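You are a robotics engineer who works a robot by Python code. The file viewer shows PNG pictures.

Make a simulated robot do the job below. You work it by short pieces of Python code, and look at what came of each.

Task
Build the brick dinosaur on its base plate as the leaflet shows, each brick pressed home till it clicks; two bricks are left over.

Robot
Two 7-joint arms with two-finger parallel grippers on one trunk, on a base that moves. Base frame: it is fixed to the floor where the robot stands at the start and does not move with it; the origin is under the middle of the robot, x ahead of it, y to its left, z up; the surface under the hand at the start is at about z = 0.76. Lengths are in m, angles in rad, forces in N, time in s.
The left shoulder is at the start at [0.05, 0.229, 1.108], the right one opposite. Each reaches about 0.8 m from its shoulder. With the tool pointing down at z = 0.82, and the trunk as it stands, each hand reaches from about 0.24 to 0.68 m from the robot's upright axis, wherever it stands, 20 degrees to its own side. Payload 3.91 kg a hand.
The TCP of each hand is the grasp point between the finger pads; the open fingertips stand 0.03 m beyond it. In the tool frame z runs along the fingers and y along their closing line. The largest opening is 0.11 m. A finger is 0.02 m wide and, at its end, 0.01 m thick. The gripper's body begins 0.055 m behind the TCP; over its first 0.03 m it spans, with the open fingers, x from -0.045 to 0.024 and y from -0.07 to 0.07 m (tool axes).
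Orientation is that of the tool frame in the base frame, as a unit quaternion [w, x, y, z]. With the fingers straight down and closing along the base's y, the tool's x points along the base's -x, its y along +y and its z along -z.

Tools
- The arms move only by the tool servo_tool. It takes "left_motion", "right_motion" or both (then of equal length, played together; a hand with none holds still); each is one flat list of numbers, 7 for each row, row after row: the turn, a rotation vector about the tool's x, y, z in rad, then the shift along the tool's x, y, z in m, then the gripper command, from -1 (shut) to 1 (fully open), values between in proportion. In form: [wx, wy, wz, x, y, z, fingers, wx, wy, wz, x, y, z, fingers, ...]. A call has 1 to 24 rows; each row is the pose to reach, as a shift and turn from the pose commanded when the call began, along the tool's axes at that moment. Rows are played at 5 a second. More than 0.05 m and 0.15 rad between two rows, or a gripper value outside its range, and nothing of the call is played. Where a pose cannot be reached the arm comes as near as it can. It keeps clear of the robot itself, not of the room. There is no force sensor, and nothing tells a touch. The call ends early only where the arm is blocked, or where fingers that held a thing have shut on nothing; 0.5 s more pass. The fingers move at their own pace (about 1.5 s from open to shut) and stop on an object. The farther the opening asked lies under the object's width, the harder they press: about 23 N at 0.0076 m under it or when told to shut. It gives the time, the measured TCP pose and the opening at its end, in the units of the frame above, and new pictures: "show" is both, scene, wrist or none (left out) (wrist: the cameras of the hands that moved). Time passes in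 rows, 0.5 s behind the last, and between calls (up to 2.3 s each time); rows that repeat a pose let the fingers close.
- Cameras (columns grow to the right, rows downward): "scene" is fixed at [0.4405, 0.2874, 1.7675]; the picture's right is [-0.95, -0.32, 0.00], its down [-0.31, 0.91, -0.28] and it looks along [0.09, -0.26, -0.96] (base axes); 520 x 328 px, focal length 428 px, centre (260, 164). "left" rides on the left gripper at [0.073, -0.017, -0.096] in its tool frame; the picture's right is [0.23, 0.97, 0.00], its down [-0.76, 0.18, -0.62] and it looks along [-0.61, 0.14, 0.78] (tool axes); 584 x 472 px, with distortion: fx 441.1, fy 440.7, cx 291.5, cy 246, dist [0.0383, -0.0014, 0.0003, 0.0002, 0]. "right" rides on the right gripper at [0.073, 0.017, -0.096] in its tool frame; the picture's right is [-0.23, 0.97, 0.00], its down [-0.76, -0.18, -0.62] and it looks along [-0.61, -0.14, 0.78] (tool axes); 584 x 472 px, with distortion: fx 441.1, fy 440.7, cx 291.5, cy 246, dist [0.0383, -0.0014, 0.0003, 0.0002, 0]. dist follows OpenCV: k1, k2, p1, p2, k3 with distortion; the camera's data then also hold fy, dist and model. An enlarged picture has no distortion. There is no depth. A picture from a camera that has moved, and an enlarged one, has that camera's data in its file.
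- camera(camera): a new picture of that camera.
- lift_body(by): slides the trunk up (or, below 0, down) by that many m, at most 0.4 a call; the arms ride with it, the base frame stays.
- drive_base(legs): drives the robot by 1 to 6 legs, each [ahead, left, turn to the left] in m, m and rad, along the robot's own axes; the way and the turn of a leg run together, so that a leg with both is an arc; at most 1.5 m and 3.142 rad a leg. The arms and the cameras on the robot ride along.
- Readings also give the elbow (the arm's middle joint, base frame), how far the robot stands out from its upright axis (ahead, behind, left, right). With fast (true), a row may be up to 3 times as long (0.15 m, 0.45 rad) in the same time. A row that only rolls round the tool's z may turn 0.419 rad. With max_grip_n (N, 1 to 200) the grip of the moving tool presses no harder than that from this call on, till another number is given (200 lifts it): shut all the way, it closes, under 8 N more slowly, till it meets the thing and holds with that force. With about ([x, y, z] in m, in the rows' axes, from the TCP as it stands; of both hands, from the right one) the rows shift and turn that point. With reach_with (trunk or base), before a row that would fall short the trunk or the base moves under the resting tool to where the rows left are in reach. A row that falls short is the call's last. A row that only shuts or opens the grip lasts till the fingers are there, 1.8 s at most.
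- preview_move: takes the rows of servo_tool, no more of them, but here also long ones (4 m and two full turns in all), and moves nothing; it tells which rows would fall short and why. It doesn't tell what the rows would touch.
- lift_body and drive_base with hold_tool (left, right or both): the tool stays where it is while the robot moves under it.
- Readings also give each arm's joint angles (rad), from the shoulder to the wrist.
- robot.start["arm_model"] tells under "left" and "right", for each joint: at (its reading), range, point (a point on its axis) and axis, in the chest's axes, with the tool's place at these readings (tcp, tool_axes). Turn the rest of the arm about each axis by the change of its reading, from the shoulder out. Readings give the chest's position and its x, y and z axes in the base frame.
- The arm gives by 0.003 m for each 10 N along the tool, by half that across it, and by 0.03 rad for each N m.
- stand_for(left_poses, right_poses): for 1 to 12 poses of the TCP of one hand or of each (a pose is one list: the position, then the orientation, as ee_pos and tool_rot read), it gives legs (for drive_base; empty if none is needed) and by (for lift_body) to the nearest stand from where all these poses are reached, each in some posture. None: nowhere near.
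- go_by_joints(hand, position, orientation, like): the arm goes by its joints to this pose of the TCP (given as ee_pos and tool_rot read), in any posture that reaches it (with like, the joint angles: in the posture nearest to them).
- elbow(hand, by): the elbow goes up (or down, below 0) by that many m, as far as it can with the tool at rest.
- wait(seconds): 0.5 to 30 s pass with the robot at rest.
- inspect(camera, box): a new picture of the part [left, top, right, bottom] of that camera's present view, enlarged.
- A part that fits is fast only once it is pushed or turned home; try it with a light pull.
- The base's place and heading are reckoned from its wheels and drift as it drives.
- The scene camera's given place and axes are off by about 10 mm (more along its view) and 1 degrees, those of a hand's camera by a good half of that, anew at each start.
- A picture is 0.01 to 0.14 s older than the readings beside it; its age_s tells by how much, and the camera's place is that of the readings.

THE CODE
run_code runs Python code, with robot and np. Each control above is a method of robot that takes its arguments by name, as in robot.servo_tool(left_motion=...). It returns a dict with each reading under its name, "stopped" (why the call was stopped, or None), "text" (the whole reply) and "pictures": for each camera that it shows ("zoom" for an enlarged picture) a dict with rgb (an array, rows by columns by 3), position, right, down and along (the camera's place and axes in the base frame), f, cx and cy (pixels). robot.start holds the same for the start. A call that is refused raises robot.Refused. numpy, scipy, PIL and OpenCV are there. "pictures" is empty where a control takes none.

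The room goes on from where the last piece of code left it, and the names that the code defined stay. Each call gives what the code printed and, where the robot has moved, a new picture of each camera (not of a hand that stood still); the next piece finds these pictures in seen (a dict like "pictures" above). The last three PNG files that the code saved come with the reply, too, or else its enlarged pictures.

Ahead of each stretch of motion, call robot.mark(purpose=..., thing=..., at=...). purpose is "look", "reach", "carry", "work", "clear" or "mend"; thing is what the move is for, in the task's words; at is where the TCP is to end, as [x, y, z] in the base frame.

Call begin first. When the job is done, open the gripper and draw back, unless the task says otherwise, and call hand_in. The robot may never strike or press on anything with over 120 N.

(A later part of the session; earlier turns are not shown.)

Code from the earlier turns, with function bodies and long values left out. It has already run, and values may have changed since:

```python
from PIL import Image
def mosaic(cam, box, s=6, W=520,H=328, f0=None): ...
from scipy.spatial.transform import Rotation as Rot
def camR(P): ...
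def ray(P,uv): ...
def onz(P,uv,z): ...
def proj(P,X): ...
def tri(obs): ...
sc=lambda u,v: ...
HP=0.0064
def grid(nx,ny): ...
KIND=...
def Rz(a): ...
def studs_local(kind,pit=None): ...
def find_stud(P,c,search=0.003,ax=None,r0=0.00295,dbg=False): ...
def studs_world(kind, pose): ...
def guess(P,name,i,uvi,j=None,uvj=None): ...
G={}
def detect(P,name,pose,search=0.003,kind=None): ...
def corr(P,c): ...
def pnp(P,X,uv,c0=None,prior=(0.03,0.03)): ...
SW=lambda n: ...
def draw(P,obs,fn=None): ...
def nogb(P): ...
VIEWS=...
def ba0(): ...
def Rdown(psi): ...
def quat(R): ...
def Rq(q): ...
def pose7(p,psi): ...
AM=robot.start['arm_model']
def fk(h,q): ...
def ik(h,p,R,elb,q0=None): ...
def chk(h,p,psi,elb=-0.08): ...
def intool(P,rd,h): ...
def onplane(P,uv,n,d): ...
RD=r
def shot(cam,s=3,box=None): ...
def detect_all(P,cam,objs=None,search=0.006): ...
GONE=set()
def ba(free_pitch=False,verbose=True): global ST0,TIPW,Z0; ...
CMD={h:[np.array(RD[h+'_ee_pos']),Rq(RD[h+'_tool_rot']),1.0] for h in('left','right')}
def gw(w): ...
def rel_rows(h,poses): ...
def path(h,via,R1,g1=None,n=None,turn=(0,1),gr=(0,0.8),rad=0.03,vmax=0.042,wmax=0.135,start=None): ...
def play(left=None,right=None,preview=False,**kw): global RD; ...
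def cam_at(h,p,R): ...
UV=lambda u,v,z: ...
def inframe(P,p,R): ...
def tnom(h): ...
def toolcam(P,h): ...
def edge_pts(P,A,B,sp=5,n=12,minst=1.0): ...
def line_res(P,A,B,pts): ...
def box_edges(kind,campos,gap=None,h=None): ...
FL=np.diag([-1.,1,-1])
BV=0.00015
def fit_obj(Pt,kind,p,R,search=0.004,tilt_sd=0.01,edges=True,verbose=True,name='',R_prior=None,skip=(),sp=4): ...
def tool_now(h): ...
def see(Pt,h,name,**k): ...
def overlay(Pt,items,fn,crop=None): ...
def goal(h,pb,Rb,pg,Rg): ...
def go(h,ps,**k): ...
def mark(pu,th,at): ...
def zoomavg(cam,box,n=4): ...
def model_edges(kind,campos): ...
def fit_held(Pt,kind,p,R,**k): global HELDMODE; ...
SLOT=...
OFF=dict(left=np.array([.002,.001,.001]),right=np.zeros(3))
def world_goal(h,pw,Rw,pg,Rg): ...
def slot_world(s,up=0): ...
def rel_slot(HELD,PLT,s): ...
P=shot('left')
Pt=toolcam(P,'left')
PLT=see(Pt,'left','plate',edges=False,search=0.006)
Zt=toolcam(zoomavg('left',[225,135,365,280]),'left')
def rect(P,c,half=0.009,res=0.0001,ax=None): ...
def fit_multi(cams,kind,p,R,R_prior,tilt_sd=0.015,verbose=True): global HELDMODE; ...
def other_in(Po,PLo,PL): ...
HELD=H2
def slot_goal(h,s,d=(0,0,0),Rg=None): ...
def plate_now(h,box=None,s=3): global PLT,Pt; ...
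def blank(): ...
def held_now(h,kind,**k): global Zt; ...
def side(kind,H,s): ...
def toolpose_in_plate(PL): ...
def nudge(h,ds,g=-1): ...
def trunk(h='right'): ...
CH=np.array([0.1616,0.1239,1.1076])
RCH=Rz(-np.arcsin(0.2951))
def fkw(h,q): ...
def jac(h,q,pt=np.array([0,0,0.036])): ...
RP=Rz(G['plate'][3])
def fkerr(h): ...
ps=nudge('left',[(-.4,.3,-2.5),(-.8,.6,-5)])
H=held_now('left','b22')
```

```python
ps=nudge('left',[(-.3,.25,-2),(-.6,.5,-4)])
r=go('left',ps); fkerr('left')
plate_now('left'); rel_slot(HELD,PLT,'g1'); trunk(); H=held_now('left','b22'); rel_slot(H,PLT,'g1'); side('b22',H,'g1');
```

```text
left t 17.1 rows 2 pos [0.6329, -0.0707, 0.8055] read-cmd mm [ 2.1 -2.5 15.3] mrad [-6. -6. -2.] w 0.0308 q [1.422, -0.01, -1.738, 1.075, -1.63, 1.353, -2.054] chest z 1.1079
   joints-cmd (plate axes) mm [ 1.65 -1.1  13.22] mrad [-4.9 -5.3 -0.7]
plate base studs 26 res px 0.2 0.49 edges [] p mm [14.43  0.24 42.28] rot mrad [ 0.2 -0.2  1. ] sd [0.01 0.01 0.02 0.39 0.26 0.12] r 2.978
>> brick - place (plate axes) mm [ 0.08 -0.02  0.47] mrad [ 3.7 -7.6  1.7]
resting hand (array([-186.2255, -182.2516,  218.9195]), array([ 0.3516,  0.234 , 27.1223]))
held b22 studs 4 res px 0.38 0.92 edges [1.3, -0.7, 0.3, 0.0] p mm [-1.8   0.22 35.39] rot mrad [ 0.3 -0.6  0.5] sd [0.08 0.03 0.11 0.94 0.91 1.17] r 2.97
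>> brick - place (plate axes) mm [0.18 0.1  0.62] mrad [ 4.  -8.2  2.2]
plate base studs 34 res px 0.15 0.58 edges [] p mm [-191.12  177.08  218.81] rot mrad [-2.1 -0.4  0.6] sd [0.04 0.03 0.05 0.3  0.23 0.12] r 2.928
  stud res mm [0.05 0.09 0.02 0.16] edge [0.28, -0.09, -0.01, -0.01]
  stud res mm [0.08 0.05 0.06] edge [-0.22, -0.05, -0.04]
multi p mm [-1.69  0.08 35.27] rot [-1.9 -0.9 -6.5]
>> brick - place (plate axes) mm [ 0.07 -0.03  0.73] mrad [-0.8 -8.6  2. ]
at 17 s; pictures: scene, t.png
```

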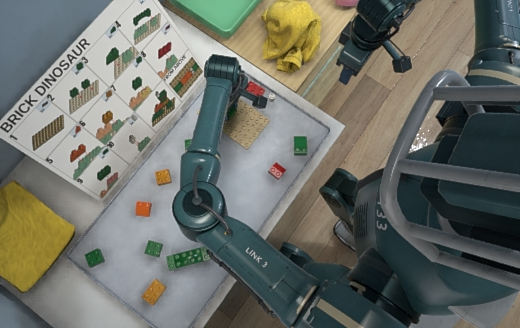

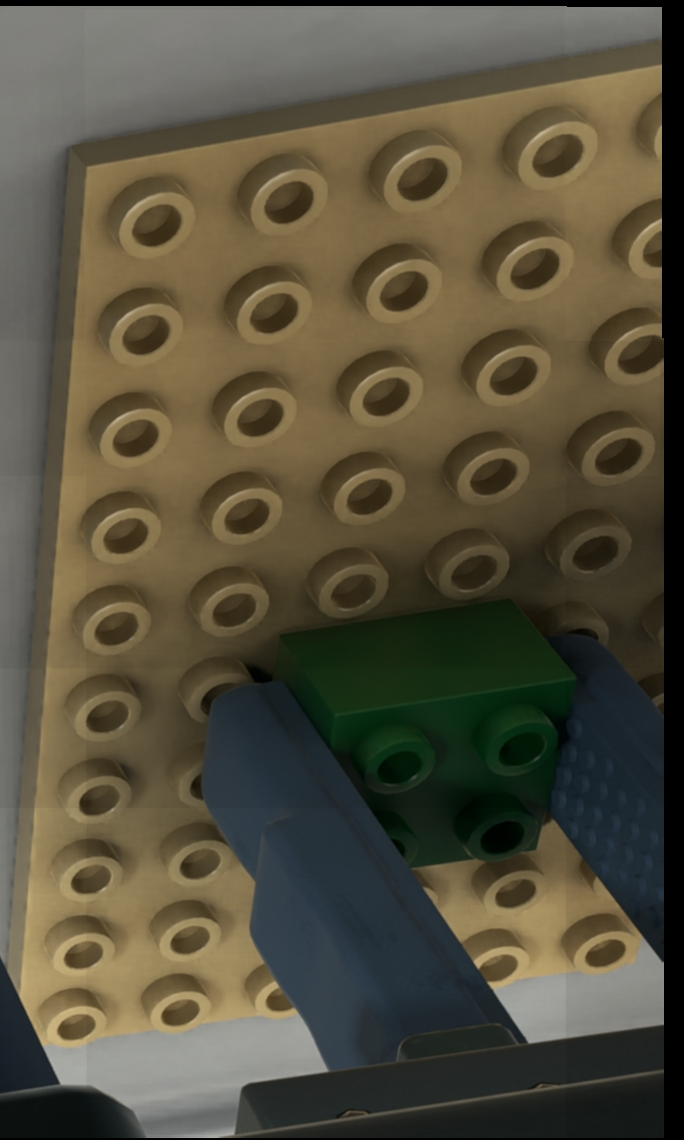

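```python
ps=nudge('left',[(1,-.6,5),(2,-1.2,10),(2.7,-1.5,14),(2.7,-1.5,16.3)])
r=go('left',ps); fkerr('left')
plate_now('left'); rel_slot(HELD,PLT,'g1'); trunk(); H=held_now('left','b22'); rel_slot(H,PLT,'g1'); side('b22',H,'g1');
```

```text
left t 18.4 rows 4 pos [0.6337, -0.0703, 0.8072] read-cmd mm [0.7 0.3 0.7] mrad [ 1. -1. -2.] w 0.0308 q [1.428, -0.014, -1.738, 1.072, -1.623, 1.363, -2.056] chest z 1.1082
   joints-cmd (plate axes) mm [-1.6   0.13  0.11] mrad [ 0.7 -1.1 -2.2]
plate base studs 26 res px 0.22 0.53 edges [] p mm [14.37  0.24 42.39] rot mrad [4.9 0.7 1. ] sd [0.01 0.01 0.02 0.4  0.26 0.12] r 2.979
>> brick - place (plate axes) mm [ 0.06 -0.02  0.48] mrad [ 4.  -1.6  1.7]
resting hand (array([-185.998 , -181.5173,  218.0425]), array([-5.6511,  2.3653, 26.7233]))
held b22 studs 3 res px 0.26 0.27 edges [0.1, -0.4, 0.4, -0.3] p mm [-1.9   0.22 35.57] rot mrad [-0.2 -0.1  1.1] sd [0.09 0.03 0.12 0.96 0.92 1.4 ] r 2.936
>> brick - place (plate axes) mm [0.25 0.12 0.45] mrad [ 3.8 -1.7  2.8]
plate base studs 33 res px 0.14 0.4 edges [] p mm [-191.33  177.75  216.49] rot mrad [ 7.4 -0.   1.2] sd [0.05 0.03 0.05 0.3  0.24 0.12] r 2.929
  stud res mm [0.03 0.09 0.02 0.19] edge [0.28, -0.05, -0.03, -0.03]
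  stud res mm [0.08 0.03 0.04] edge [-0.17, -0.08, -0.1]
multi p mm [-1.69  0.03 35.34] rot [-4.8  0.7 -7.4]
>> brick - place (plate axes) mm [ 0.05 -0.08  0.67] mrad [-3.4 -1.   1.1]
at 18 s; pictures: scene, t.png
```

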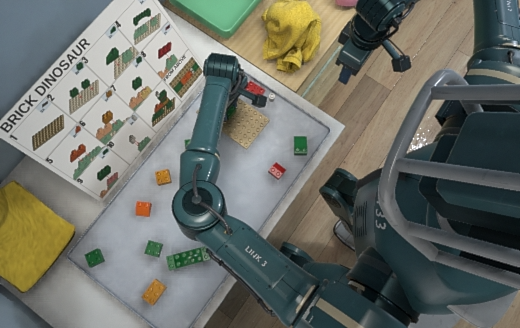

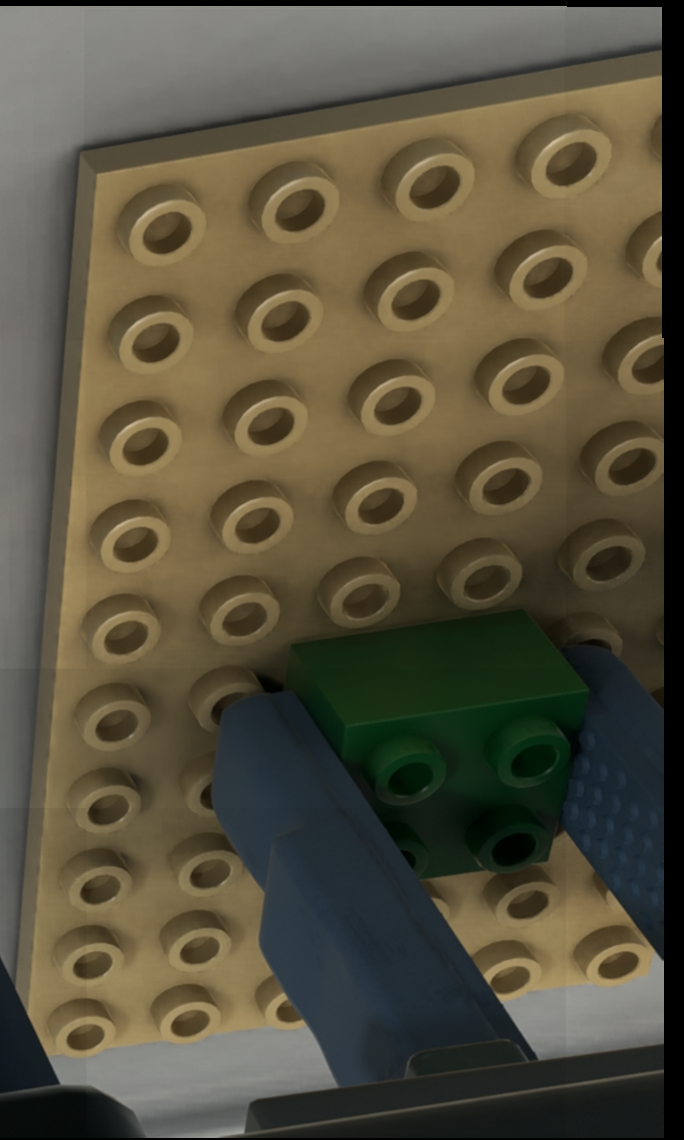

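```python
ps=nudge('left',[(0,0,-2.5)])+nudge('left',[(0,0,-2.5),(0,0,1),(0,0,5)],gw(0.05))
mark('clear','green 2x2 brick (hind leg)',ps[-1][0]); r=go('left',ps); fkerr('left')
plate_now('left'); trunk()
def slot_tool(s,d=(0,0,0)): return PLT[0]+PLT[1]@(np.array(SLOT[s][0])+d),PLT[1]@Rz(SLOT[s][1])
HELD=slot_tool('g1',(0,0,.0003))
H=held_now('left','b22'); rel_slot(H,PLT,'g1'); side('b22',H,'g1');
Image.fromarray(np.clip((Zt['rgb']/255)**0.6*330,0,255).astype(np.uint8)).resize((1168,944),Image.BICUBIC).save('t2.png')
```

```text
left t 19.8 rows 4 pos [0.6336, -0.0716, 0.8115] read-cmd mm [ 0.6 -1.   0. ] mrad [ 1. -1. -2.] w 0.0497 q [1.436, -0.012, -1.733, 1.08, -1.62, 1.372, -2.051] chest z 1.1082
   joints-cmd (plate axes) mm [-2.05 -0.21  0.1 ] mrad [ 1.7 -1.  -1.7]
plate base studs 23 res px 0.16 1.59 edges [] p mm [13.81  8.26 49.63] rot mrad [0.9 0.6 2.1] sd [0.01 0.01 0.03 0.58 0.32 0.13] r 2.977
plate no studs
Traceback (most recent call last):
  File "code38", line 4, in <module>
    plate_now('left'); trunk()
                       ~~~~~^^
  File "code30", line 7, in trunk
    a=see(toolcam(shot(h),h),h,'plate',edges=False,verbose=False); print('resting hand',toolpose_in_plate(a))
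                                                                                        ~~~~~~~~~~~~~~~~~^^^
  File "code29", line 3, in toolpose_in_plate
    pp,Rp=PL; return -Rp.T@pp*1e3,Rot.from_matrix(Rp.T@FL).as_rotvec()*1e3
    ^^^^^
TypeError: cannot unpack non-iterable NoneType object
at 20 s; pictures: scene, left, 537_zoom.png, 538_zoom.png, 539_zoom.png
```

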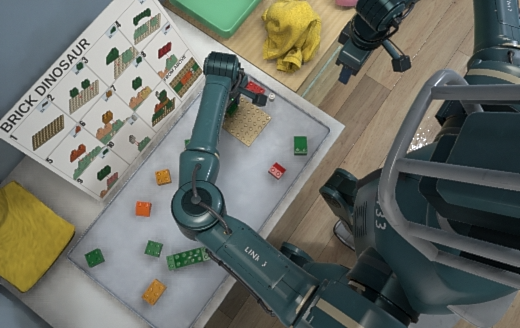

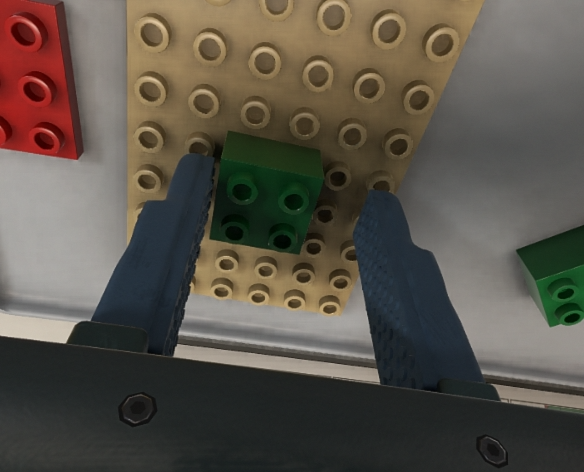

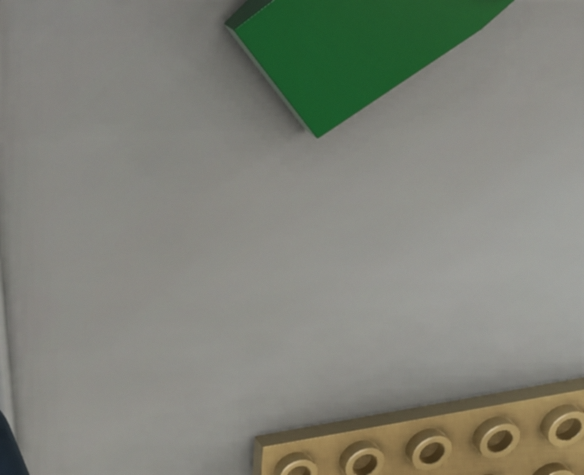

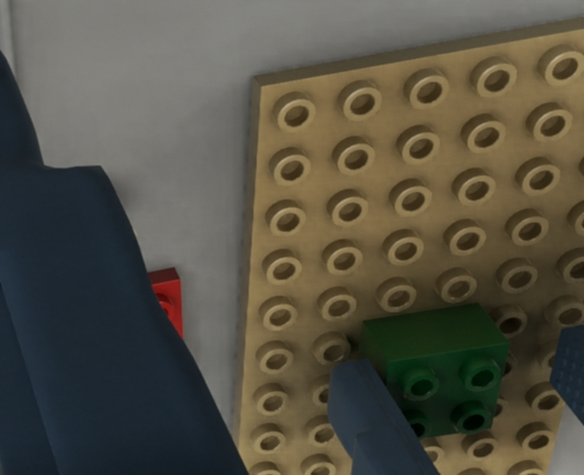

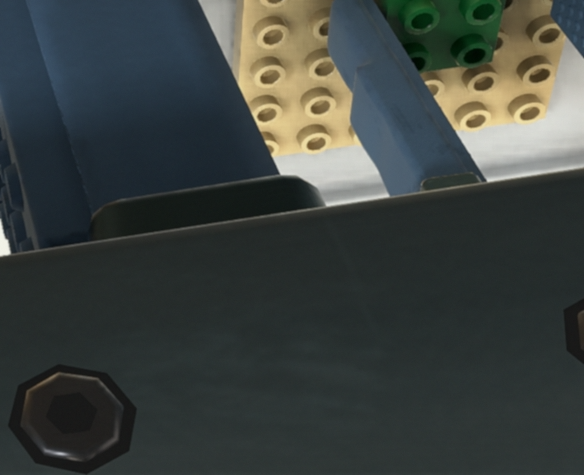

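```python
G['plate'][:3]+=RP@np.array([0.001,-0.010,0])
def plate_check(Pt,PL):
    Qb=inframe(Pt,*PL); out=[]
    for y in(-0.0478,0.0478):
        A,B=np.array([-0.079,y,HP-BV]),np.array([0.079,y,HP-BV]); q=edge_pts(Qb,A,B,sp=4,n=30,minst=2.0); out.append(int((np.abs(line_res(Qb,A,B,q))<2.5).sum()))
    for x in(-0.0798,0.0798):
        A,B=np.array([x,-0.047,HP-BV]),np.array([x,0.047,HP-BV]); q=edge_pts(Qb,A,B,sp=4,n=30,minst=2.0); out.append(int((np.abs(line_res(Qb,A,B,q))<2.5).sum()))
    return out
def plate_now(h,box=None,s=3,upd=True):
    global PLT,Pt
    Pt=toolcam(shot(h,s,box),h); PLT=see(Pt,h,'plate',edges=False,search=0.005)
    pt,Rt=tool_now(h); w=pt+Rt@PLT[0]; Rw=Rt@PLT[1]
    print('   plate edges hit (-y,+y,near,far)',plate_check(Pt,PLT),'world',w.round(4),np.degrees(np.arctan2(Rw[1,0],Rw[0,0])).round(2))
    if upd: G['plate'][:2]=0.5*(G['plate'][:2]+w[:2]); G['plate'][3]=0.5*(G['plate'][3]+np.arctan2(Rw[1,0],Rw[0,0]))
    return PLT
plate_now('left'); trunk()
def slot_tool(s,d=(0,0,0)): return PLT[0]+PLT[1]@(np.array(SLOT[s][0])+d),PLT[1]@Rz(SLOT[s][1])
HELD=slot_tool('g1',(0,0,.0003))
H=held_now('left','b22'); rel_slot(H,PLT,'g1'); side('b22',H,'g1');
Image.fromarray(np.clip((Zt['rgb']/255)**0.6*330,0,255).astype(np.uint8)).resize((1168,944),Image.BICUBIC).save('t2.png')
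```

```text
plate base studs 27 res px 0.17 1.55 edges [] p mm [13.94 -7.75 49.5 ] rot mrad [-0.3  0.8  2. ] sd [0.01 0.01 0.02 0.45 0.28 0.13] r 2.981
   plate edges hit (-y,+y,near,far) [14, 17, 0, 18] world [ 0.6181 -0.0743  0.7619] -18.62
resting hand (array([-186.2072, -174.1293,  218.9185]), array([ 0.2974,  2.4012, 25.8754]))
held b22 studs 4 res px 0.16 0.21 edges [0.2, -0.3, 0.1, 0.7] p mm [-2.24 -7.8  42.64] rot mrad [ 0.1 -0.3  1.2] sd [0.08 0.03 0.11 0.95 0.9  1.14] r 2.944
>> brick - place (plate axes) mm [0.17 0.04 0.49] mrad [ 0.1 -0.3  1.2]
plate base studs 39 res px 0.14 0.62 edges [] p mm [-191.15  169.19  218.39] rot mrad [1.1 0.3 1. ] sd [0.04 0.02 0.04 0.25 0.21 0.1 ] r 2.928
  stud res mm [0.01 0.06 0.01 0.02] edge [-0.01, -0.05, -0.0, 0.08]
  stud res mm [0.06 0.   0.04] edge [-0.16, -0.07, -0.01]
multi p mm [-2.19 -7.86 42.55] rot [-9.3  0.5 -6.9]
>> brick - place (plate axes) mm [ 0.12 -0.03  0.58] mrad [-2.8 -1.3  0.7]
at 20 s; pictures: t.png, t2.png
```

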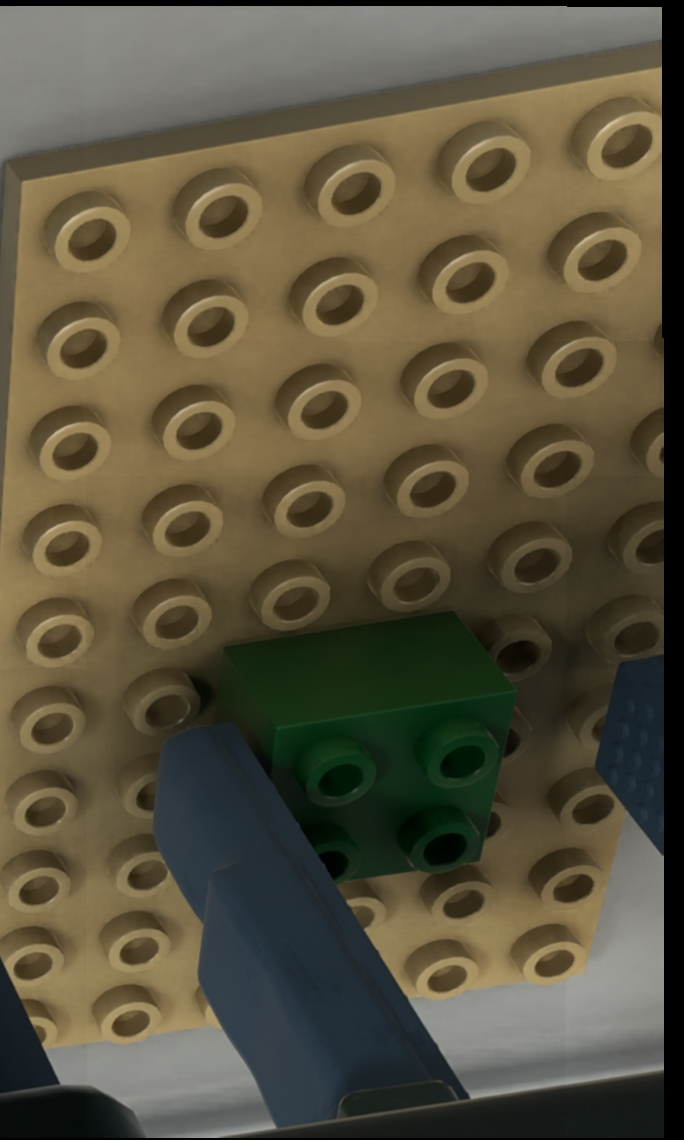

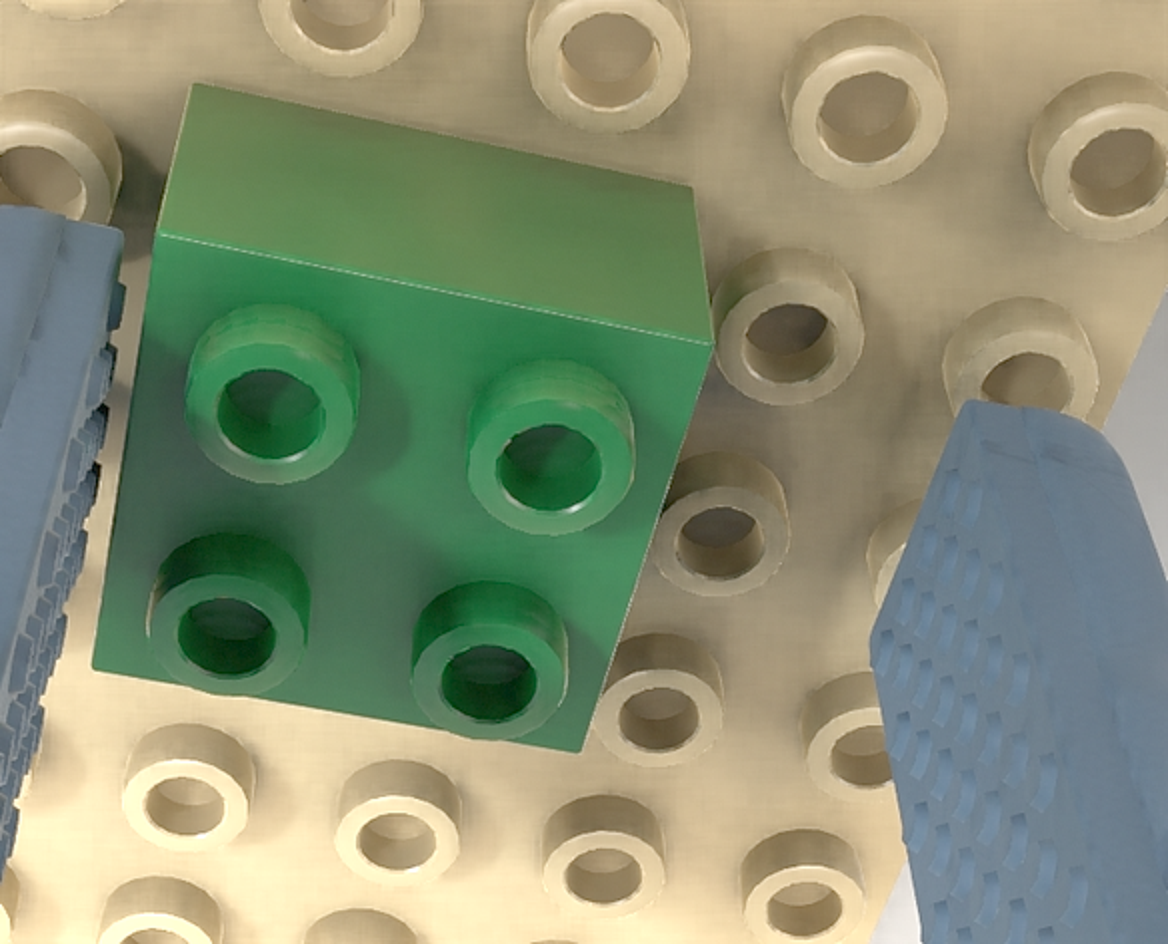

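```python
ps=nudge('left',[(2,0,-2.5)],gw(0.042))+nudge('left',[(2,0,-2.5),(1.6,.2,-6.5),(1.2,.4,-10.5),(0.9,.6,-14.5)])
mark('work','green 2x2 brick (hind leg)',ps[-1][0]); r=go('left',ps); fkerr('left')
G['plate'][:3]+=RP@np.array([0,0.008,0])
plate_now('left'); trunk()
HELD=slot_tool('g1',(0,0,.0003))
H=held_now('left','b22'); rel_slot(H,PLT,'g1'); side('b22',H,'g1');
```

```text
left t 21.4 rows 5 pos [0.6361, -0.0721, 0.8094] read-cmd mm [ 2.1 -1.7 12.4] mrad [-2. -5. -2.] w 0.0307 q [1.429, -0.021, -1.735, 1.052, -1.623, 1.365, -2.065] chest z 1.1082
   joints-cmd (plate axes) mm [ 1.57 -0.49 10.96] mrad [ 1.4 -4.3  1.9]
plate base studs 28 res px 0.18 1.32 edges [] p mm [17.23 -0.12 46.8 ] rot mrad [-2.1  1.1 14.5] sd [0.01 0.01 0.02 0.41 0.28 0.13] r 2.976
   plate edges hit (-y,+y,near,far) [15, 19, 0, 13] world [ 0.62   -0.0667  0.7625] -17.85
resting hand (array([-189.8773, -178.4973,  219.1083]), array([ 0.3719,  0.2342, 10.4471]))
held b22 studs 4 res px 0.2 0.23 edges [-0.4, -0.2, -0.0, -0.3] p mm [ 1.1   0.01 40.63] rot mrad [ 0.3 -0.5  1.2] sd [0.08 0.03 0.11 0.94 0.89 1.12] r 2.954
>> brick - place (plate axes) mm [ 0.09 -0.01 -0.12] mrad [ 0.3 -0.5  1.2]
plate base studs 35 res px 0.15 0.59 edges [] p mm [-191.8   176.46  219.04] rot mrad [ 1.8 -0.   9.1] sd [0.04 0.02 0.05 0.3  0.23 0.12] r 2.928
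  stud res mm [0.01 0.05 0.02 0.04] edge [-0.06, -0.06, -0.0, -0.01]
  stud res mm [0.05 0.02 0.12] edge [-0.18, -0.03, 0.02]
multi p mm [ 1.13 -0.   40.53] rot [-7.2  3.9  7.4]
>> brick - place (plate axes) mm [ 0.06 -0.02 -0.03] mrad [-0.2 -2.5  1.4]
at 21 s; pictures: scene, left, t.png
```

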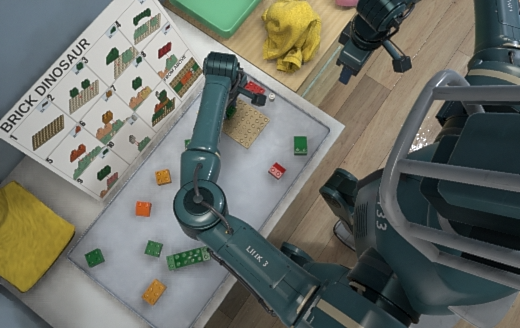

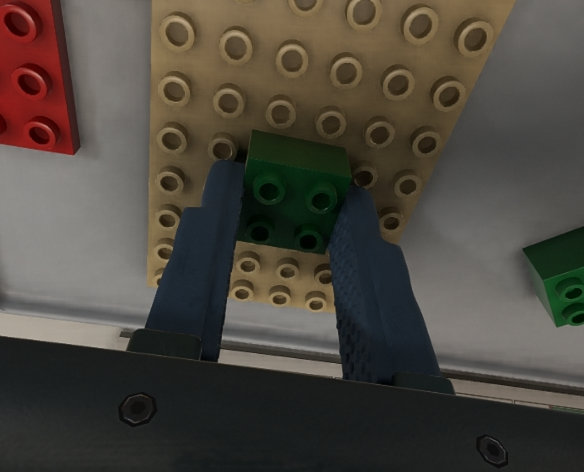

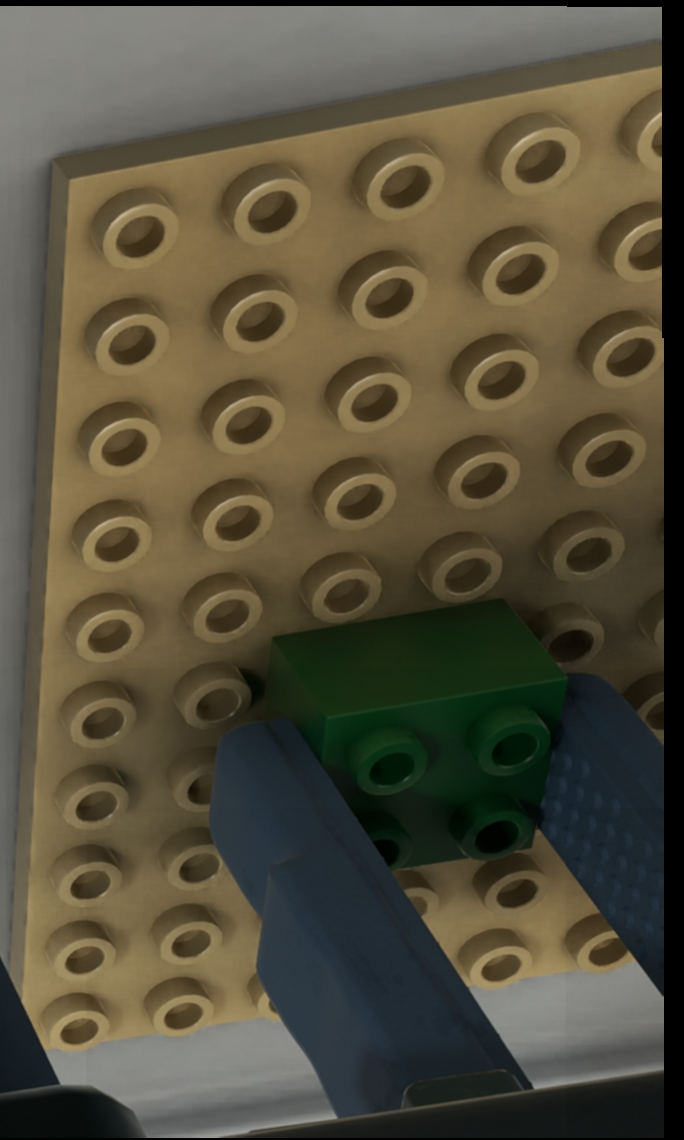

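```python
ps=nudge('left',[(.8,-.3,5),(1.6,-.6,10),(2,-.8,12.7)])
r=go('left',ps); fkerr('left')
plate_now('left'); trunk(); HELD=H
H=held_now('left','b22'); rel_slot(H,PLT,'g1'); side('b22',H,'g1');
```

```text
left t 22.4 rows 3 pos [0.6371, -0.0724, 0.8107] read-cmd mm [ 1.3 -0.7  1. ] mrad [-2. -3.  1.] w 0.0307 q [1.431, -0.024, -1.731, 1.047, -1.618, 1.37, -2.07] chest z 1.1067
   joints-cmd (plate axes) mm [-0.43 -0.83 -1.18] mrad [-0.3 -0.4  0.4]
plate base studs 28 res px 0.2 1.34 edges [] p mm [17.24 -0.1  46.8 ] rot mrad [-1.8  2.4  9.3] sd [0.01 0.01 0.02 0.41 0.28 0.13] r 2.976
   plate edges hit (-y,+y,near,far) [15, 19, 0, 13] world [ 0.6209 -0.067   0.7638] -17.73
resting hand (array([-190.4805, -178.147 ,  217.6638]), array([-0.0583, -1.916 , 11.0153]))
held b22 studs 3 res px 0.16 0.16 edges [-0.3, -0.2, 0.2, -0.3] p mm [ 1.05  0.03 40.67] rot mrad [ 0.1 -0.2 -0.8] sd [0.08 0.03 0.12 0.96 0.9  1.35] r 2.945
>> brick - place (plate axes) mm [ 0.16 -0.   -0.18] mrad [-0.2 -0.   0.6]
plate base studs 36 res px 0.14 1.11 edges [] p mm [-191.99  176.08  217.9 ] rot mrad [1.8 4.3 3.9] sd [0.04 0.02 0.05 0.29 0.23 0.12] r 2.926
  stud res mm [0.01 0.04 0.03 0.16] edge [-0.04, -0.07, 0.02, -0.01]
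  stud res mm [0.04 0.02 0.1 ] edge [-0.2, -0.04, 0.05]
multi p mm [ 1.11  0.   40.51] rot [-6.8  3.9  5.4]
>> brick - place (plate axes) mm [ 0.09 -0.03 -0.02] mrad [-0.4 -1.9 -0.4]
at 22 s; pictures: scene, t.png
```

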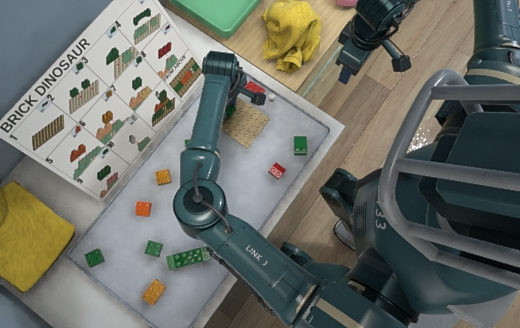

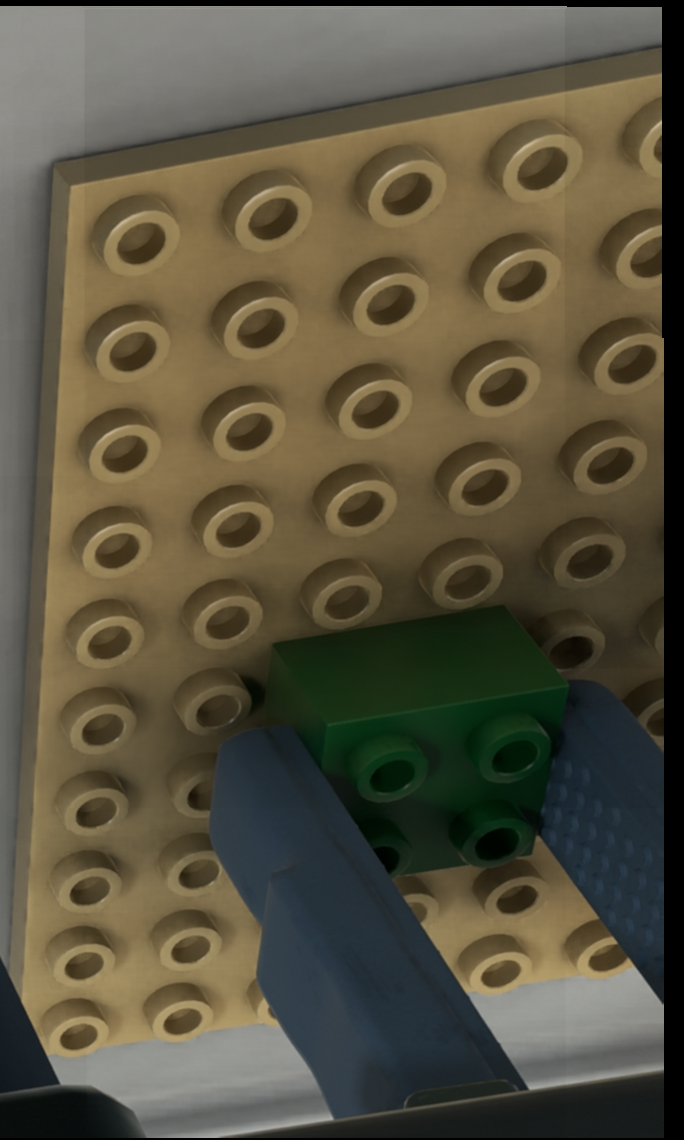

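```python
HIST=[]
def go(h,ps,**k):
    prev=[np.array(CMD[h][0]),np.array(CMD[h][1])]; q0=np.array(RD[h+'_joint angles'])
    r=play(**{h:ps},**k); HIST.append(dict(h=h,prev=prev,q0=q0,ps=ps,q=np.array(r[h+'_joint angles']),t=r['t'])); fkerr(h); return r
def release(h,thing,down=1.2,w=0.048,up=30):
    ps=(nudge(h,[(0,0,-down)]) if down else [])+nudge(h,[(0,0,-down),(0,0,up*0.25),(0,0,up*0.7),(0,0,up)],gw(w))
    mark('clear',thing,ps[-1][0]); return go(h,ps)
release('left','green 2x2 brick (hind leg)')
OFF['left']=np.array([.001,0,.001])
g=G['g2']; p,R=world_goal('left',g[:3],Rz(g[3]),[0,0,0.068],FL); p0=CMD['left'][0]
ps=path('left',[(p0+p)/2+[0,0,0.04],p+[0,0,0.02],p],R,gw(0.052),rad=0.2)
mark('reach','green 2x2 brick (front leg)',p-[0,0,0.0285]); go('left',ps)
def look_at(h,n,add=True,**k):
    global Pt,P
    P=shot(h); Pt=toolcam(P,h); o=see(Pt,h,n,**{'tilt_sd':0.003,'search':0.006,**k})
    if add:
        ob=detect_all(P,h,[a for a in G if a not in GONE and a!='plate'])
        if len(ob)>=4: VIEWS.append(dict(cam=h,P=nogb(P),stand=1,obs=ob))
    overlay(Pt,[(KIND[n],*o,(255,0,255))],'t.png',[300,0,1500,800]); return o
pb,Rb=look_at('left','g2')
```

```text
left t 24.0 rows 5 pos [0.6354, -0.0731, 0.8395] read-cmd mm [-0.5 -1.3 -0.2] mrad [-2. -3.  1.] w 0.0479 q [1.482, -0.009, -1.705, 1.089, -1.592, 1.415, -2.053] chest z 1.1069
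   joints-cmd (plate axes) mm [-1.46 -1.55 -0.79] mrad [-0.6 -1.6 -1.2]
left t 27.2 rows 14 pos [0.6833, 0.3019, 0.8305] read-cmd mm [0.1 1.9 1.5] mrad [-0.  2.  1.] w 0.0507 q [1.518, 1.089, -1.789, 1.773, -1.646, 1.319, -2.087] chest z 1.1072
   joints-cmd (plate axes) mm [-1.66  1.31 -1.6 ] mrad [-1.5  4.4  0.1]
g2 b22 studs 4 res px 0.09 0.09 edges [-0.5, -0.6, -0.0, -0.2, 0.2, 1.4] p mm [-0.57 -1.77 66.88] rot mrad [ 0.2 -1.4  0.5] sd [0.09 0.05 0.13 2.15 1.75 1.21] r 2.962
left studs 12 kept 12 rms 0.15 pose corr [-0.0001 -0.0022 -0.0015  0.0012 -0.001   0.0007] dropped []
at 27 s; pictures: scene, left, t.png
```

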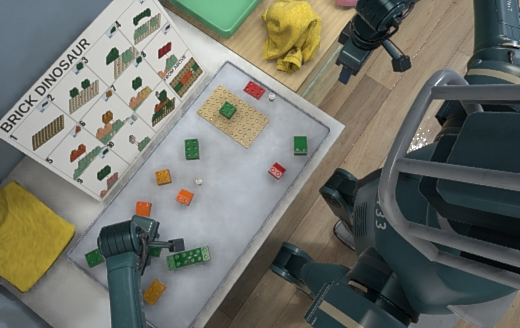

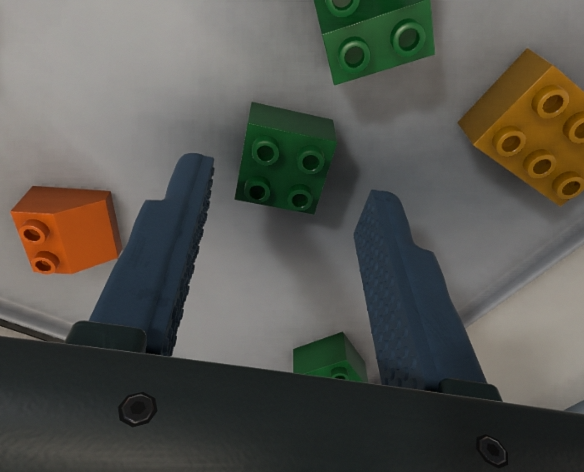

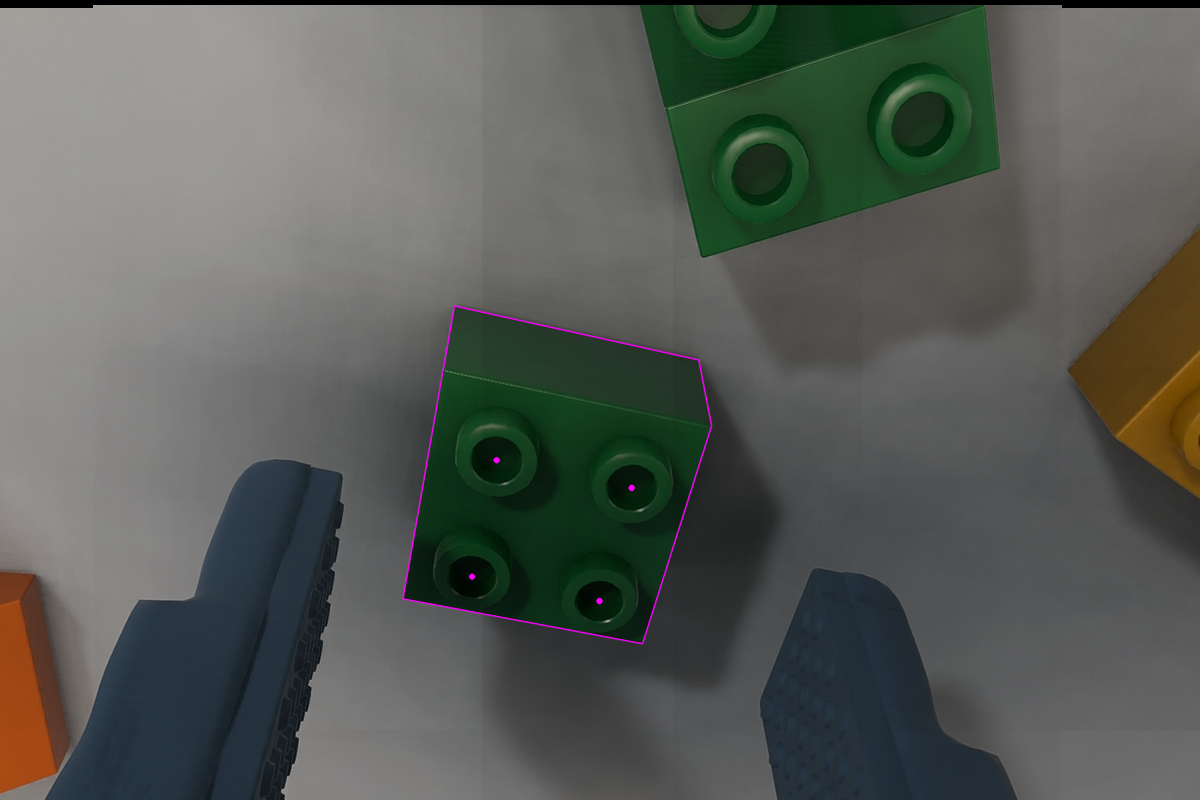

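```python
def grasp(h,n,thing,pb,Rb,pg,Rg=FL,w=0.044,turn=False):
    global HELD
    if turn: p,R=goal(h,pb,Rb,pg,Rg)
    else: p,R=CMD[h][0]+CMD[h][1]@(pb-np.array(pg)),CMD[h][1]
    ps=path(h,[p],R,gw(w),n=4); ps.append((p,R,-1))
    mark('reach',thing,p); go(h,ps); GONE.add(n)
    HELD=(np.array(pg,float),Rg); HELD=held_now(h,KIND[n],tilt_sd=0.002)
    Zs=dict(Zt); Zs['rgb']=np.clip((Zt['rgb']/255)**0.7*300,0,255).astype(np.uint8); overlay(Zs,[(KIND[n],*HELD,(255,0,255))],'t2.png')
grasp('left','g2','green 2x2 brick (front leg)',pb,Rb,[0,0,0.0395])
assert 0.029<RD['left_width']<0.033
p,R=world_goal('left',*slot_world('g2',0.011),HELD[0],FL); p0=CMD['left'][0]
ps=path('left',[p0+[0,0,0.06],np.r_[p[:2],p0[2]+0.06],p+[0,0,.002]],R,rad=0.04,turn=(0.15,0.8))+[(p+[0,0,.0008],R,-1),(p,R,-1)]
mark('carry','green 2x2 brick (front leg)',p-[0,0,0.011]); go('left',ps)
plate_now('left'); HELD=held_now('left','b22'); rel_slot(HELD,PLT,'g2'); H2=side('b22',HELD,'g2')
```

```text
left t 28.9 rows 5 pos [0.6856, 0.2979, 0.8002] read-cmd mm [ 1.7 -0.3 -1.4] mrad [-6.  2.  3.] w 0.0305 q [1.461, 1.063, -1.801, 1.735, -1.677, 1.253, -2.087] chest z 1.1071
   joints-cmd (plate axes) mm [ 0.37  1.06 -1.62] mrad [-6.8 -2.   1.6]
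held b22 studs 4 res px 0.24 0.3 edges [-0.8, -0.3, -0.0, -0.6] p mm [ 1.22  0.08 38.58] rot mrad [ 1.6 -2.2 -2.1] sd [0.08 0.04 0.11 1.66 1.4  1.19] r 2.948
left t 32.6 rows 17 pos [0.576, -0.0543, 0.8177] read-cmd mm [ 1.1 -1.9  0.7] mrad [-6.  1. -5.] w 0.0304 q [1.459, 0.08, -1.751, 1.393, -1.648, 1.361, -1.827] chest z 1.1091
   joints-cmd (plate axes) mm [ 0.38 -0.68  1.32] mrad [-4.9 -0.3 -1.9]
plate base studs 21 res px 0.23 1.02 edges [] p mm [-46.12   1.41  55.73] rot mrad [-2.  -0.6  0.5] sd [0.02 0.01 0.02 0.45 0.25 0.13] r 2.96
   plate edges hit (-y,+y,near,far) [27, 18, 30, 0] world [ 0.6202 -0.0678  0.762 ] -17.97
held b22 studs 4 res px 0.19 0.21 edges [1.6, -0.5, 0.1, -0.3] p mm [ 1.19  0.13 38.57] rot mrad [ 0.2 -0.2 -0.7] sd [0.08 0.03 0.11 0.94 0.9  1.12] r 2.932
>> brick - place (plate axes) mm [ 0.67 -0.94 10.74] mrad [-2.1 -2.7 -8.6]
plate base studs 24 res px 0.17 1.13 edges [] p mm [-191.66  176.15  218.23] rot mrad [1.5 1.  2.9] sd [0.08 0.04 0.08 0.65 0.37 0.19] r 2.928
  stud res mm [0.06 0.03 0.07] edge [0.11, -0.04, -0.05, -0.03]
  stud res mm [0.03 0.02 0.15] edge [-0.06, 0.02, -0.07]
multi p mm [ 1.4   0.01 38.36] rot [-0.5 -0.3 -2.7]
>> brick - place (plate axes) mm [ 0.46 -1.06 10.95] mrad [-4.5 -0.7 -8.6]
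at 33 s; pictures: scene, left, t2.png, t.png
```

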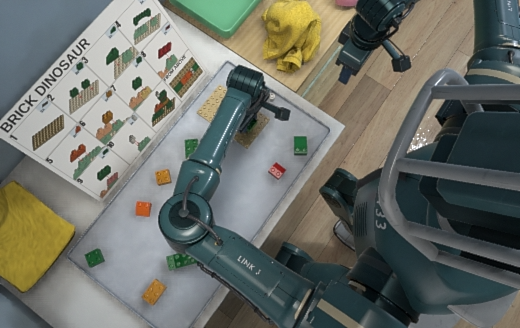

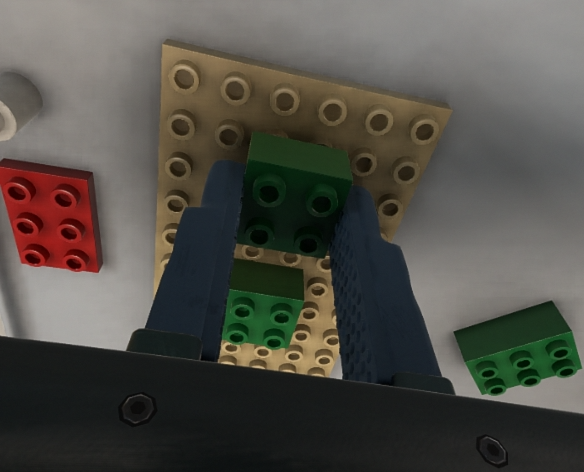

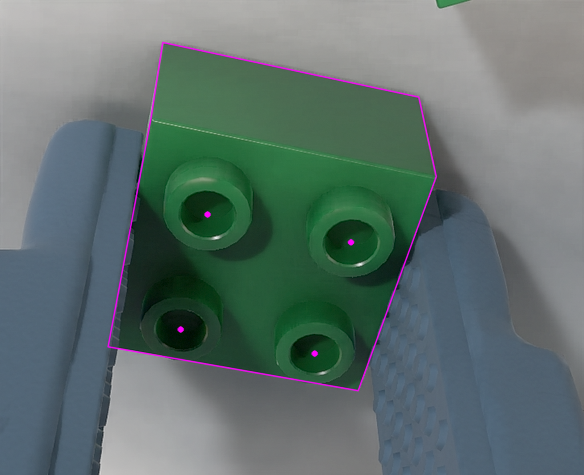

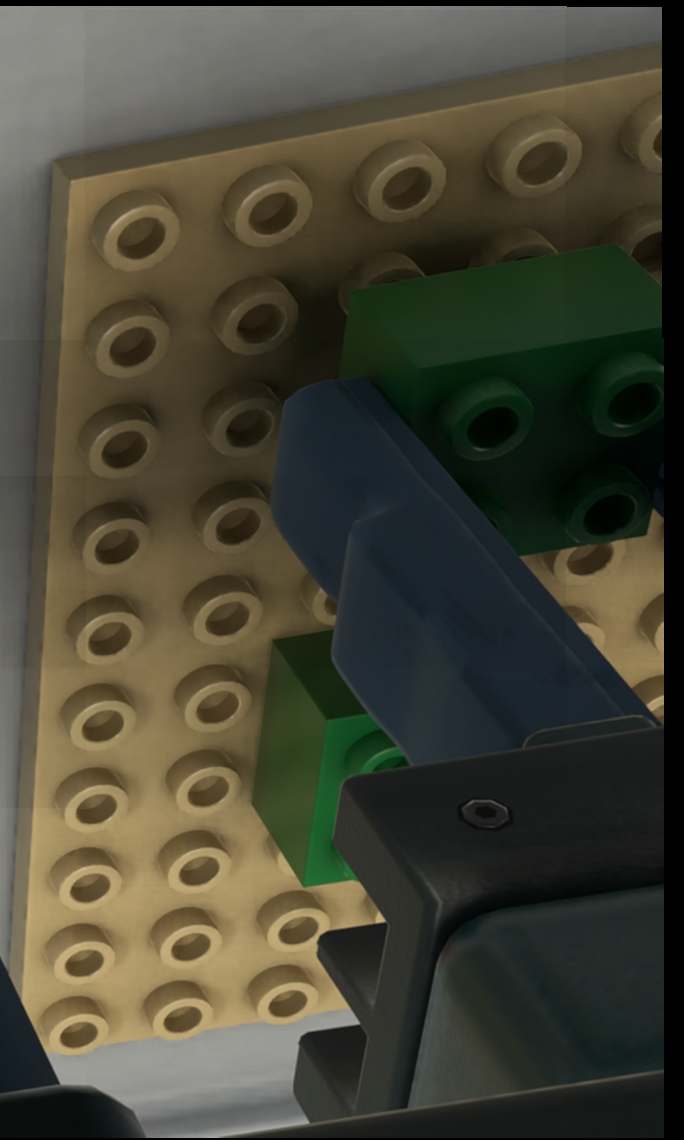

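```python
HELD=((HELD[0]+H2[0])/2,H2[1])
def step(h,ds,yaw=0,g=-1,rot=None):
    """shifts of the held brick in the plate's axes (mm), with a turn about it (mrad)"""
    A=CMD[h][1]@PLT[1]; dR=Rot.from_rotvec(A@(np.array([0,0,yaw]) if rot is None else np.array(rot))*1e-3).as_matrix(); R=dR@CMD[h][1]
    b=CMD[h][0]+CMD[h][1]@HELD[0]
    return [(b+A@np.array(d)*1e-3-R@HELD[0],R,g) for d in ds]
def align(h,s,z=5.0,bias=(0,0),n=3):
    d,w=rel_slot(HELD,PLT,s); d=d*1e3; t=np.array([bias[0]-d[0],bias[1]-d[1],z-d[2]])
    fr={2:[(.8,.6),(1,1)],3:[(.6,.45),(1,.85),(1,1)],4:[(.5,.3),(.9,.7),(1,.92),(1,1)]}[n]
    go(h,step(h,[t*[a,a,b] for a,b in fr],-w[2]*1e3)); plate_now(h); return rel_slot(HELD,PLT,s)
align('left','g2'); blank()
```

```text
>> brick - place (plate axes) mm [ 0.57 -1.   10.85] mrad [-4.5 -0.7 -8.6]
left t 33.5 rows 3 pos [0.5756, -0.0517, 0.8114] read-cmd mm [ 0.9 -0.5  0.3] mrad [-6.  3.  0.] w 0.0304 q [1.449, 0.084, -1.759, 1.4, -1.656, 1.351, -1.813] chest z 1.1091
   joints-cmd (plate axes) mm [-1.72 -0.44  0.78] mrad [-5.3  1.7 -1.8]
plate base studs 23 res px 0.19 1.25 edges [] p mm [-47.83  -0.52  49.49] rot mrad [-1.7  1.6  5. ] sd [0.02 0.01 0.02 0.41 0.26 0.13] r 2.963
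   plate edges hit (-y,+y,near,far) [28, 18, 30, 0] world [ 0.6209 -0.0669  0.7619] -17.69
>> brick - place (plate axes) mm [-1.13  0.47  4.59] mrad [-5.1 -0.9  0.8]
at 34 s; pictures: scene, left, t.png
```

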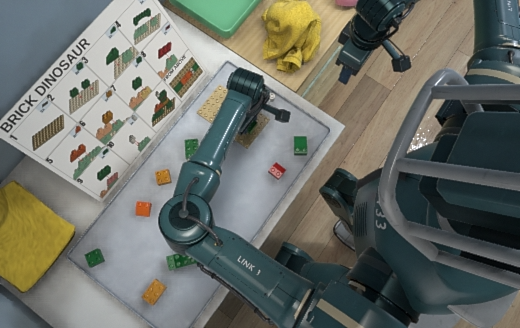

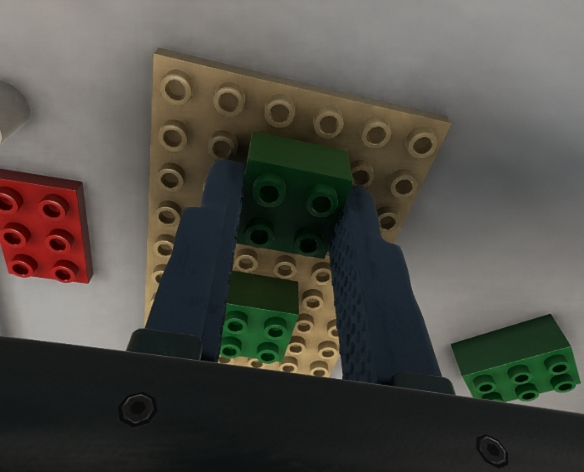

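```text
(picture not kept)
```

```python
ps=step('left',[(.6,-.55,0),(.6,-.55,-1),(.6,-.55,-2.6)])
mark('work','green 2x2 brick (front leg)',ps[-1][0]-[0,0,.002]); go('left',ps); plate_now('left'); d,w=rel_slot(HELD,PLT,'g2')
def radial(h):
    sh=CH+RCH@np.array(AM[h]['point'][1]); v=CMD[h][0]-sh; A=CMD[h][1]@PLT[1]; v=A.T@np.r_[v[:2],0]; return np.r_[v[:2]/np.linalg.norm(v[:2]),0]
def press(h,dz,k=0.15,n=4):
    global PRESS
    t=-radial(h)*k*dz+[0,0,-dz]; PRESS=t
    return go(h,step(h,[t*(i+1)/n for i in range(n)]))
if np.linalg.norm(d[:2])<0.0011:
    press('left',14.5); plate_now('left'); H=held_now('left','b22'); rel_slot(H,PLT,'g2'); side('b22',H,'g2')
else: blank()
```

```text
left t 34.3 rows 3 pos [0.5756, -0.0517, 0.8113] read-cmd mm [0.5 0.2 2.8] mrad [-6.  3. -2.] w 0.0304 q [1.449, 0.084, -1.759, 1.398, -1.656, 1.349, -1.815] chest z 1.1092
   joints-cmd (plate axes) mm [-1.59 -0.02  3.44] mrad [-7.   0.8 -1.9]
plate base studs 22 res px 0.19 1.36 edges [] p mm [-47.89  -0.74  49.08] rot mrad [-2.   1.   0.9] sd [0.02 0.01 0.02 0.41 0.27 0.14] r 2.959
   plate edges hit (-y,+y,near,far) [28, 16, 30, 0] world [ 0.6209 -0.0672  0.7622] -17.79
>> brick - place (plate axes) mm [-1.19  0.7   4.21] mrad [-4.7 -0.3  0.5]
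at 34 s; pictures: scene, t.png
```

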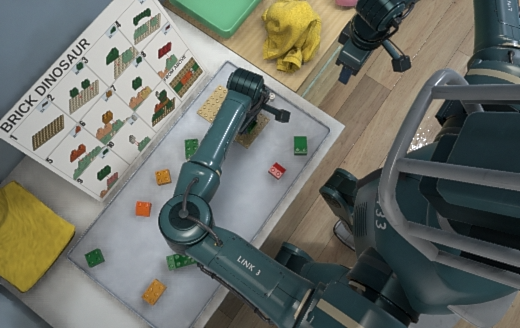

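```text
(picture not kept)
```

```python
ps=step('left',[(0.1,0,2.8),(.3,0,3.2),(.4,0,3.1),(.45,0,3.0),(.45,0,2.9)])
mark('mend','green 2x2 brick (front leg)',ps[-1][0]); go('left',ps); plate_now('left'); d,w=rel_slot(HELD,PLT,'g2'); blank()
```

```text
left t 35.4 rows 5 pos [0.5769, -0.053, 0.8122] read-cmd mm [ 1.4 -0.9  0.8] mrad [-4.  3. -2.] w 0.0304 q [1.45, 0.084, -1.758, 1.396, -1.655, 1.353, -1.817] chest z 1.1091
   joints-cmd (plate axes) mm [-1.42  0.69  1.1 ] mrad [-4.1  1.3 -1.6]
plate base studs 24 res px 0.18 1.24 edges [] p mm [-46.76  -0.94  50.31] rot mrad [0.2 1.4 0.7] sd [0.02 0.01 0.02 0.4  0.25 0.13] r 2.96
   plate edges hit (-y,+y,near,far) [28, 17, 30, 0] world [ 0.6211 -0.0682  0.7618] -17.77
>> brick - place (plate axes) mm [-0.06  0.92  5.44] mrad [-5.  -0.4  0.2]
at 35 s; pictures: scene, t.png
```

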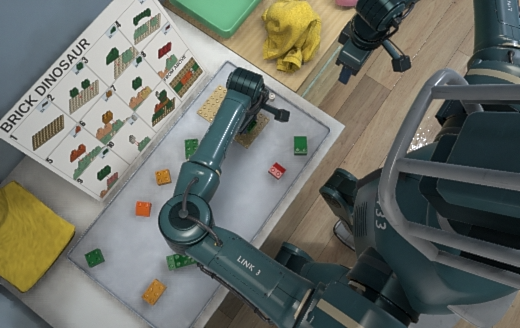

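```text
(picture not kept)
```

```python
ps=step('left',[(-.57,-1.76,-.3),(-.57,-1.76,-.6)])
go('left',ps); plate_now('left'); d,w=rel_slot(HELD,PLT,'g2'); blank()
```

```text
left t 36.1 rows 2 pos [0.5749, -0.0552, 0.8115] read-cmd mm [ 0.5 -1.6  0.7] mrad [-3.  5. -2.] w 0.0304 q [1.449, 0.075, -1.758, 1.388, -1.655, 1.353, -1.819] chest z 1.1091
   joints-cmd (plate axes) mm [-1.   -0.45  1.44] mrad [-4.1  0.9 -4.8]
plate base studs 23 res px 0.2 1.15 edges [] p mm [-46.95   1.25  49.81] rot mrad [-0.7  3.9 -0.1] sd [0.02 0.01 0.02 0.42 0.24 0.13] r 2.959
   plate edges hit (-y,+y,near,far) [26, 20, 30, 0] world [ 0.6198 -0.0684  0.7615] -17.8
>> brick - place (plate axes) mm [-0.25 -1.3   4.92] mrad [-4.4 -0.9  0.7]
at 36 s; pictures: scene, t.png
```

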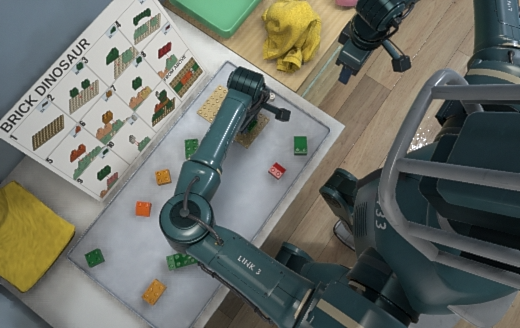

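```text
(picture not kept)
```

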